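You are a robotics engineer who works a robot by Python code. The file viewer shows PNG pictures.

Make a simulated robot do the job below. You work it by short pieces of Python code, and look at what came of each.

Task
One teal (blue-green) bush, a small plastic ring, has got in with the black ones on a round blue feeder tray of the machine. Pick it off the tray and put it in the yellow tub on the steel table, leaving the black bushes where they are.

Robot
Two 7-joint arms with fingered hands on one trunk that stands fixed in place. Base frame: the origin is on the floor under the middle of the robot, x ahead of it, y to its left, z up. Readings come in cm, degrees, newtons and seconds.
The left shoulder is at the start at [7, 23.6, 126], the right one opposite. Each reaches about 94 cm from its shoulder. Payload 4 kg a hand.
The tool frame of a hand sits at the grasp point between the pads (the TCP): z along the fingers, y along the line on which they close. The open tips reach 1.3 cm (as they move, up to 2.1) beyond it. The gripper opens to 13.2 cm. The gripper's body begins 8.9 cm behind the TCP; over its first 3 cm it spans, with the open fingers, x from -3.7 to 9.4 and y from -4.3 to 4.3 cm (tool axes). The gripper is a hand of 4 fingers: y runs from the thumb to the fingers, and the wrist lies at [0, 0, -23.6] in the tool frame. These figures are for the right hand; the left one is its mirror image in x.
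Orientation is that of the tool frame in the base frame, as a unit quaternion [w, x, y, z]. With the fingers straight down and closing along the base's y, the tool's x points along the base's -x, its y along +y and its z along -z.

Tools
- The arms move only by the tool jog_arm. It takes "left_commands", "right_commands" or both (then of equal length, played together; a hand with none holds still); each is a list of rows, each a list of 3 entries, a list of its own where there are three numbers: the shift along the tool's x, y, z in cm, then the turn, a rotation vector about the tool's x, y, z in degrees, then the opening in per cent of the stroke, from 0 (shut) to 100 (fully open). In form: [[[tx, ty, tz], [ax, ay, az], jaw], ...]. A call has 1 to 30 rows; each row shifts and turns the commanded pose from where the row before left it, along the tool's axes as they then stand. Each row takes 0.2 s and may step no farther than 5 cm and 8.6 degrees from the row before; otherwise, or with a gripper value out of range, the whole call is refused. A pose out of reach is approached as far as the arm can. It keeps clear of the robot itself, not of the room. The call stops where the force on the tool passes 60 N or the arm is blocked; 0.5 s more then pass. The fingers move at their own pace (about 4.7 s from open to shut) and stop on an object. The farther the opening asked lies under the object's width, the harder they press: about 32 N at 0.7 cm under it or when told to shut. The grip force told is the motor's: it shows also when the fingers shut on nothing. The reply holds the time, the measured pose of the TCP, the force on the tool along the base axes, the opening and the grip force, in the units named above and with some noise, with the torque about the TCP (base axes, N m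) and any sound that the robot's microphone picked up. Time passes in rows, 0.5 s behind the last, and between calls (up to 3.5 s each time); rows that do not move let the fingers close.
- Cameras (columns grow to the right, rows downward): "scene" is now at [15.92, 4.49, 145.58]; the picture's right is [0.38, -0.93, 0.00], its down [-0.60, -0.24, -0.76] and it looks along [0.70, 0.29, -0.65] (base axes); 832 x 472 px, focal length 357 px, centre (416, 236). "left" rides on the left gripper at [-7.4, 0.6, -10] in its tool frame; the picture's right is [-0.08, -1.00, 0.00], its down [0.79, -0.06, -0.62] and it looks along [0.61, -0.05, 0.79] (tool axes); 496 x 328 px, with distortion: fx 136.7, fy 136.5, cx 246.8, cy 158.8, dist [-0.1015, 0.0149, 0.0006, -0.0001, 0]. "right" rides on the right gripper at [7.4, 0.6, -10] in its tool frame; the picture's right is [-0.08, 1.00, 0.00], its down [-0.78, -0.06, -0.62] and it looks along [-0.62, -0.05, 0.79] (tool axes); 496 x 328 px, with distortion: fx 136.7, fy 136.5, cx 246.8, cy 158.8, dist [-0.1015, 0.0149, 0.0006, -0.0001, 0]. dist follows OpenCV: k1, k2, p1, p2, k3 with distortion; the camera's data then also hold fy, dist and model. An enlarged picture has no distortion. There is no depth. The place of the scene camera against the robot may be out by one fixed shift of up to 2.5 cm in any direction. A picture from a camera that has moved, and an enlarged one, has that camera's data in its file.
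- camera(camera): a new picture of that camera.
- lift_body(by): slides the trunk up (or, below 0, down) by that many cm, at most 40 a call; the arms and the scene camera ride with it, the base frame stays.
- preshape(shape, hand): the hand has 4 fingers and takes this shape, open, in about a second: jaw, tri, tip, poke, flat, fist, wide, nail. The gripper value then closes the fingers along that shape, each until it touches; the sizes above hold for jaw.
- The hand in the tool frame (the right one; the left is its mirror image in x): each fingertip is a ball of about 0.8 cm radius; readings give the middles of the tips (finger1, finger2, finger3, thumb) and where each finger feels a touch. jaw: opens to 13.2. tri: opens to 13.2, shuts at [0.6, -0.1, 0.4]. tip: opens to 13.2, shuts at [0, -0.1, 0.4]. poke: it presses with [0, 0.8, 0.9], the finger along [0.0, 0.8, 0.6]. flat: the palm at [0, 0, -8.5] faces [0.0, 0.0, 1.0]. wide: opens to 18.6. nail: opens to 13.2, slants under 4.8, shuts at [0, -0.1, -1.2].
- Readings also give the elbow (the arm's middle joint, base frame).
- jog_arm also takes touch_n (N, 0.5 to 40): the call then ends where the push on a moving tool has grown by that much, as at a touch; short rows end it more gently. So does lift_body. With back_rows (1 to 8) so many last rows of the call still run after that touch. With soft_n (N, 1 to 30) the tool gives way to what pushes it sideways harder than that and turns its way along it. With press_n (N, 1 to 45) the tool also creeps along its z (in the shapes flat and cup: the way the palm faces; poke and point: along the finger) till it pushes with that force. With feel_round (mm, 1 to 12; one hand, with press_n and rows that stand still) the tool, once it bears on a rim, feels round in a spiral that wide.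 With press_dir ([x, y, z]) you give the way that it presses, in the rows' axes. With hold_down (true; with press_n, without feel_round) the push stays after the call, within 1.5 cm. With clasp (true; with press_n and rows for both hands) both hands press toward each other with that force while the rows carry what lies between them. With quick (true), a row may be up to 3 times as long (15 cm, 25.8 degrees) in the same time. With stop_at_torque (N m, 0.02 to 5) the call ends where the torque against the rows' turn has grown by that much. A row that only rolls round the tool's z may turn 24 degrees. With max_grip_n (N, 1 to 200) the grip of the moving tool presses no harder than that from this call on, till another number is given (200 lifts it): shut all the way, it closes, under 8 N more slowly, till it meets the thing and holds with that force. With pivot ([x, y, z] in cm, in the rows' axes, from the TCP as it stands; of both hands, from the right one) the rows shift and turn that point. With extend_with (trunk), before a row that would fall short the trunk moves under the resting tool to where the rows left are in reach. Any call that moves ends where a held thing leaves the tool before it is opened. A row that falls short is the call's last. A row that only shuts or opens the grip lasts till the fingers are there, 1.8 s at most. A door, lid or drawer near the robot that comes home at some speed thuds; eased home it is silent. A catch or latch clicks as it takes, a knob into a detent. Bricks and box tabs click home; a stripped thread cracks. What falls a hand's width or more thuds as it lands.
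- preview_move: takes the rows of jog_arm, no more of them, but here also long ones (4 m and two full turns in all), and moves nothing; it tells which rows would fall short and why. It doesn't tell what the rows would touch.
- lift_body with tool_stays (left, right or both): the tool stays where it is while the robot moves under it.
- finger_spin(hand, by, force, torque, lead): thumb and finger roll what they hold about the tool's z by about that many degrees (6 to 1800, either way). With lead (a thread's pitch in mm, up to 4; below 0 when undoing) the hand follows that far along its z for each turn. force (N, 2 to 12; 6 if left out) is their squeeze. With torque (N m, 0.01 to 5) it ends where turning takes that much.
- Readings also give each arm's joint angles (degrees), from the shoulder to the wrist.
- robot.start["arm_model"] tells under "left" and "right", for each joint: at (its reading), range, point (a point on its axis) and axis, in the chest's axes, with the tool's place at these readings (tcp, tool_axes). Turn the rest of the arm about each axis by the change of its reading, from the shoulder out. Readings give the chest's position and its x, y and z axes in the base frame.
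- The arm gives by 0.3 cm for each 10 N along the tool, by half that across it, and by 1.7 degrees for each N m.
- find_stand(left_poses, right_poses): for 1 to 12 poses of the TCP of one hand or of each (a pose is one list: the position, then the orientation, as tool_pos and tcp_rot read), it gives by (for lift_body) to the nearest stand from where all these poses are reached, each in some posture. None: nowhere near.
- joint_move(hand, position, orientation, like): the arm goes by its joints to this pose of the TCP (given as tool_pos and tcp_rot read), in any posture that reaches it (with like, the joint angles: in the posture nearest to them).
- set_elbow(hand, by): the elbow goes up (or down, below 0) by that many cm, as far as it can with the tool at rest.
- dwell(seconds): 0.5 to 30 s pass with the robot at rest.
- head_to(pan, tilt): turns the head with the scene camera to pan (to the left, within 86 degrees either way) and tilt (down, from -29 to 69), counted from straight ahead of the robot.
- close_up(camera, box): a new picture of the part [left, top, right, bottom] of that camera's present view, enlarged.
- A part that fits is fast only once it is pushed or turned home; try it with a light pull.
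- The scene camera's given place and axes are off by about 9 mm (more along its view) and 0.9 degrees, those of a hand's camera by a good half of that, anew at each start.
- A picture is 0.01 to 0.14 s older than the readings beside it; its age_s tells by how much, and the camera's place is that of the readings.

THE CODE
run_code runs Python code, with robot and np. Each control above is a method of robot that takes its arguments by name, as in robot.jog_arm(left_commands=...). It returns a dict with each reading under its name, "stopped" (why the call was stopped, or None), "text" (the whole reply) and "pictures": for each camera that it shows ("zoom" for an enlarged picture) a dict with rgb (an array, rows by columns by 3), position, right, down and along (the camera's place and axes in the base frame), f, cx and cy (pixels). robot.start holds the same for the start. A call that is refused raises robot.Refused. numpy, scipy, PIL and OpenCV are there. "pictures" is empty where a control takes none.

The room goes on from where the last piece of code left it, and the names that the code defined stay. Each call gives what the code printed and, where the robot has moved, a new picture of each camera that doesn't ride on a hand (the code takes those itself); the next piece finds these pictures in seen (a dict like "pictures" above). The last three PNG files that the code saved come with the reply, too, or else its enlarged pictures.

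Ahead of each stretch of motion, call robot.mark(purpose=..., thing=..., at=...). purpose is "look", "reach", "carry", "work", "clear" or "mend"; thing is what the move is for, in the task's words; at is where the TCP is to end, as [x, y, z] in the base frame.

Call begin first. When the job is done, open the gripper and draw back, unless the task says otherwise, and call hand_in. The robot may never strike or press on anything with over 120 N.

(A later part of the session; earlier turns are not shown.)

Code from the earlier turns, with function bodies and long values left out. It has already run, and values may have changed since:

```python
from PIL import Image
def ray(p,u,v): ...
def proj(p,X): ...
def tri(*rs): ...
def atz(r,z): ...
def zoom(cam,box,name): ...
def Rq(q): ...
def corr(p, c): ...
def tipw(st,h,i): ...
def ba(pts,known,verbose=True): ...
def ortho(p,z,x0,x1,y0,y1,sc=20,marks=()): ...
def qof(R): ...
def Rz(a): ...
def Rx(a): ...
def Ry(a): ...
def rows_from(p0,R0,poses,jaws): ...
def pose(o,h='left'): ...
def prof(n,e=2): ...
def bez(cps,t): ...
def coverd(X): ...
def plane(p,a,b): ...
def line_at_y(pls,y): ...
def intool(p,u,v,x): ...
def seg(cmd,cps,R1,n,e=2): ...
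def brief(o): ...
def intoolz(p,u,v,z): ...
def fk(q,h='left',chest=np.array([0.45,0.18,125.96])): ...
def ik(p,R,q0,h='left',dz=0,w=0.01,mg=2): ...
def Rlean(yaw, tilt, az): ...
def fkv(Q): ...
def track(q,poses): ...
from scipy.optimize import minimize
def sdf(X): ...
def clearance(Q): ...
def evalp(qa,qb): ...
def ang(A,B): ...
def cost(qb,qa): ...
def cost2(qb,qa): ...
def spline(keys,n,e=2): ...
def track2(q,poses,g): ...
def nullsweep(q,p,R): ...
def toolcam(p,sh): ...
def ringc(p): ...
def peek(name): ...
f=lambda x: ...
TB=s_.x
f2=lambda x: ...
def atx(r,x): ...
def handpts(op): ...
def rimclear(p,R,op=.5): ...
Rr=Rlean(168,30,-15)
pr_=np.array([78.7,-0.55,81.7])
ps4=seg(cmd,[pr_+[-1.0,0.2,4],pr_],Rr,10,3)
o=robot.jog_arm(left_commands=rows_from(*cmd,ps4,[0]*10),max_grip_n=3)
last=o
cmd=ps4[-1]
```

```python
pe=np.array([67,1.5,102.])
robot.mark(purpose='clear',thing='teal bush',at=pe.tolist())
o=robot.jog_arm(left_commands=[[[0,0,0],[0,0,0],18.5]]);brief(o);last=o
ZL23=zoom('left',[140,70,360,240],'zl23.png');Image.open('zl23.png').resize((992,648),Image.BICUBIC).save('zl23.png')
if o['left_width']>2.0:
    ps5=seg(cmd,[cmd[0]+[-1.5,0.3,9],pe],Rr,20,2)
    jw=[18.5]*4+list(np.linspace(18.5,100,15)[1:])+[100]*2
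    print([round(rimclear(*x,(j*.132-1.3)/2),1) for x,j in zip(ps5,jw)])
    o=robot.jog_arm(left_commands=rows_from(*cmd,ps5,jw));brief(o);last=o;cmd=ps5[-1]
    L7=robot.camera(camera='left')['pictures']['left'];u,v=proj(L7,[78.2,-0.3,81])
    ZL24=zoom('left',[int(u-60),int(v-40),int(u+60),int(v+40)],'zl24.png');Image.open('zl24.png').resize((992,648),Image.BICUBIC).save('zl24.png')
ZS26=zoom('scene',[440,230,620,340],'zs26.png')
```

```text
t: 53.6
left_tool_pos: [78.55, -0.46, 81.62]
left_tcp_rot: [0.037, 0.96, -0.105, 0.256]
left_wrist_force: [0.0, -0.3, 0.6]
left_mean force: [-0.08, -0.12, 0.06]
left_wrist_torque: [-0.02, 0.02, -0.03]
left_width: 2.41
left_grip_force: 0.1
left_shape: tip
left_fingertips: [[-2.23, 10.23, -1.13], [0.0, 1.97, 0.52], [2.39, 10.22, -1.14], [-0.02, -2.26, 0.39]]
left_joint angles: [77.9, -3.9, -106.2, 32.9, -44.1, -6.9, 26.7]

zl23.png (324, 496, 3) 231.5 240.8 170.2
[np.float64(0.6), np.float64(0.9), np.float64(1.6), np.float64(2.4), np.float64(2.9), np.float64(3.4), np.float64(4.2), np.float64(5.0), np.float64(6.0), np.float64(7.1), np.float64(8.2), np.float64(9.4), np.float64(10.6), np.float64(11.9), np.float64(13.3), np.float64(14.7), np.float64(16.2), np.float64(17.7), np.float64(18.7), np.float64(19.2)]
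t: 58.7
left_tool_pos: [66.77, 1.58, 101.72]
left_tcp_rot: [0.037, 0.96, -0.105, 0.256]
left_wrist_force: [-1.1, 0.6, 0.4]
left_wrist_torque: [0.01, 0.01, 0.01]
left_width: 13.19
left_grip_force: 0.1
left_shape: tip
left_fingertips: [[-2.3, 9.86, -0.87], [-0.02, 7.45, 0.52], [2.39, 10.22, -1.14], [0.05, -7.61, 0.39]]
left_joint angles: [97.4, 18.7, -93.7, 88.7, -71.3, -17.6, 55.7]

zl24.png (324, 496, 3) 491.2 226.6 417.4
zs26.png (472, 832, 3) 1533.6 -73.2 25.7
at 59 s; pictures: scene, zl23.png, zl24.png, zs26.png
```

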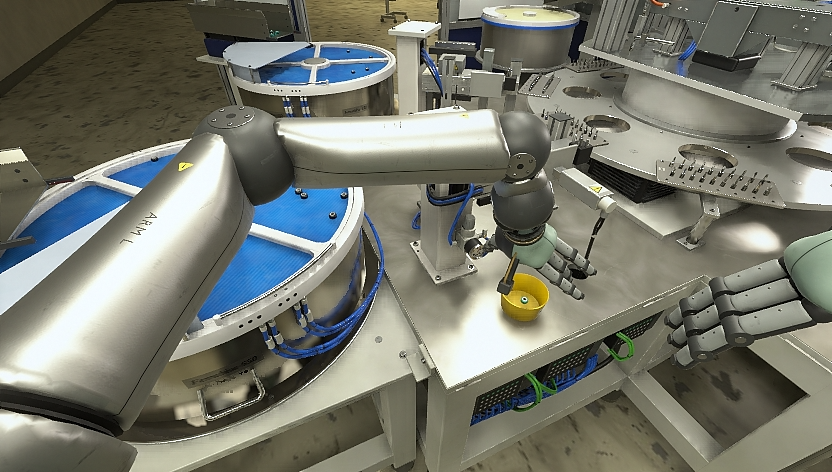

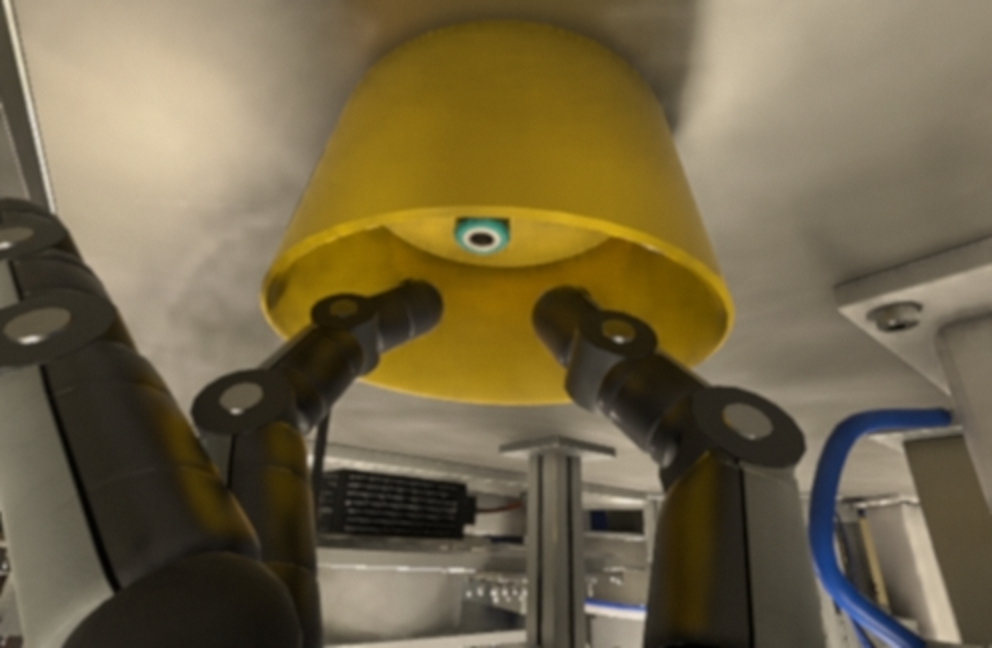

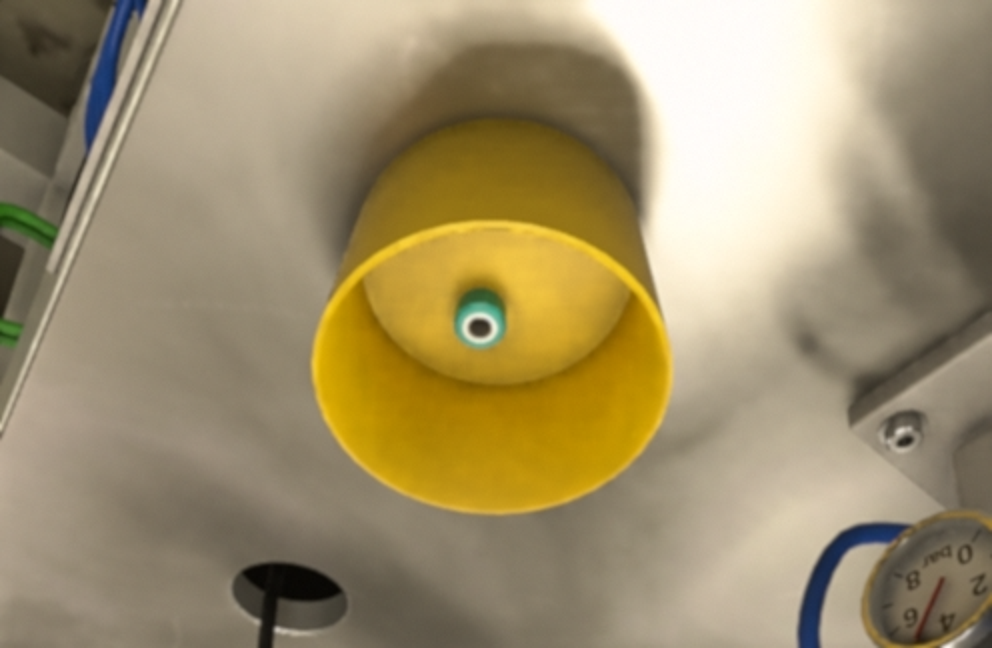

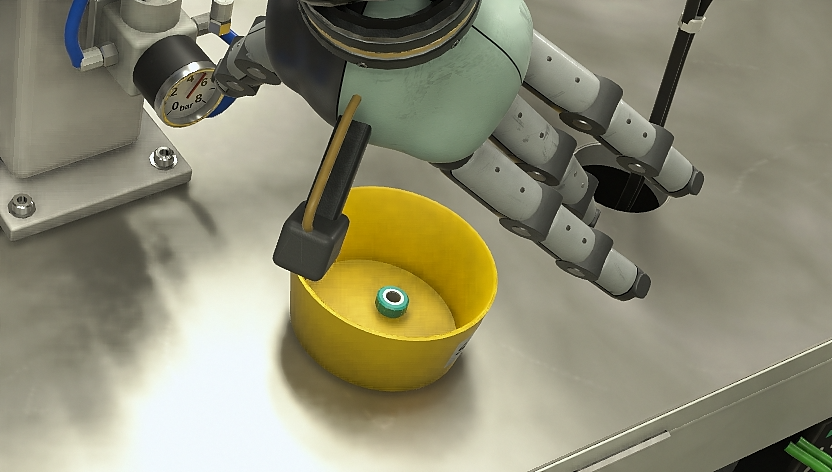

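Request:
hand_in()

```text
Handed in.
```

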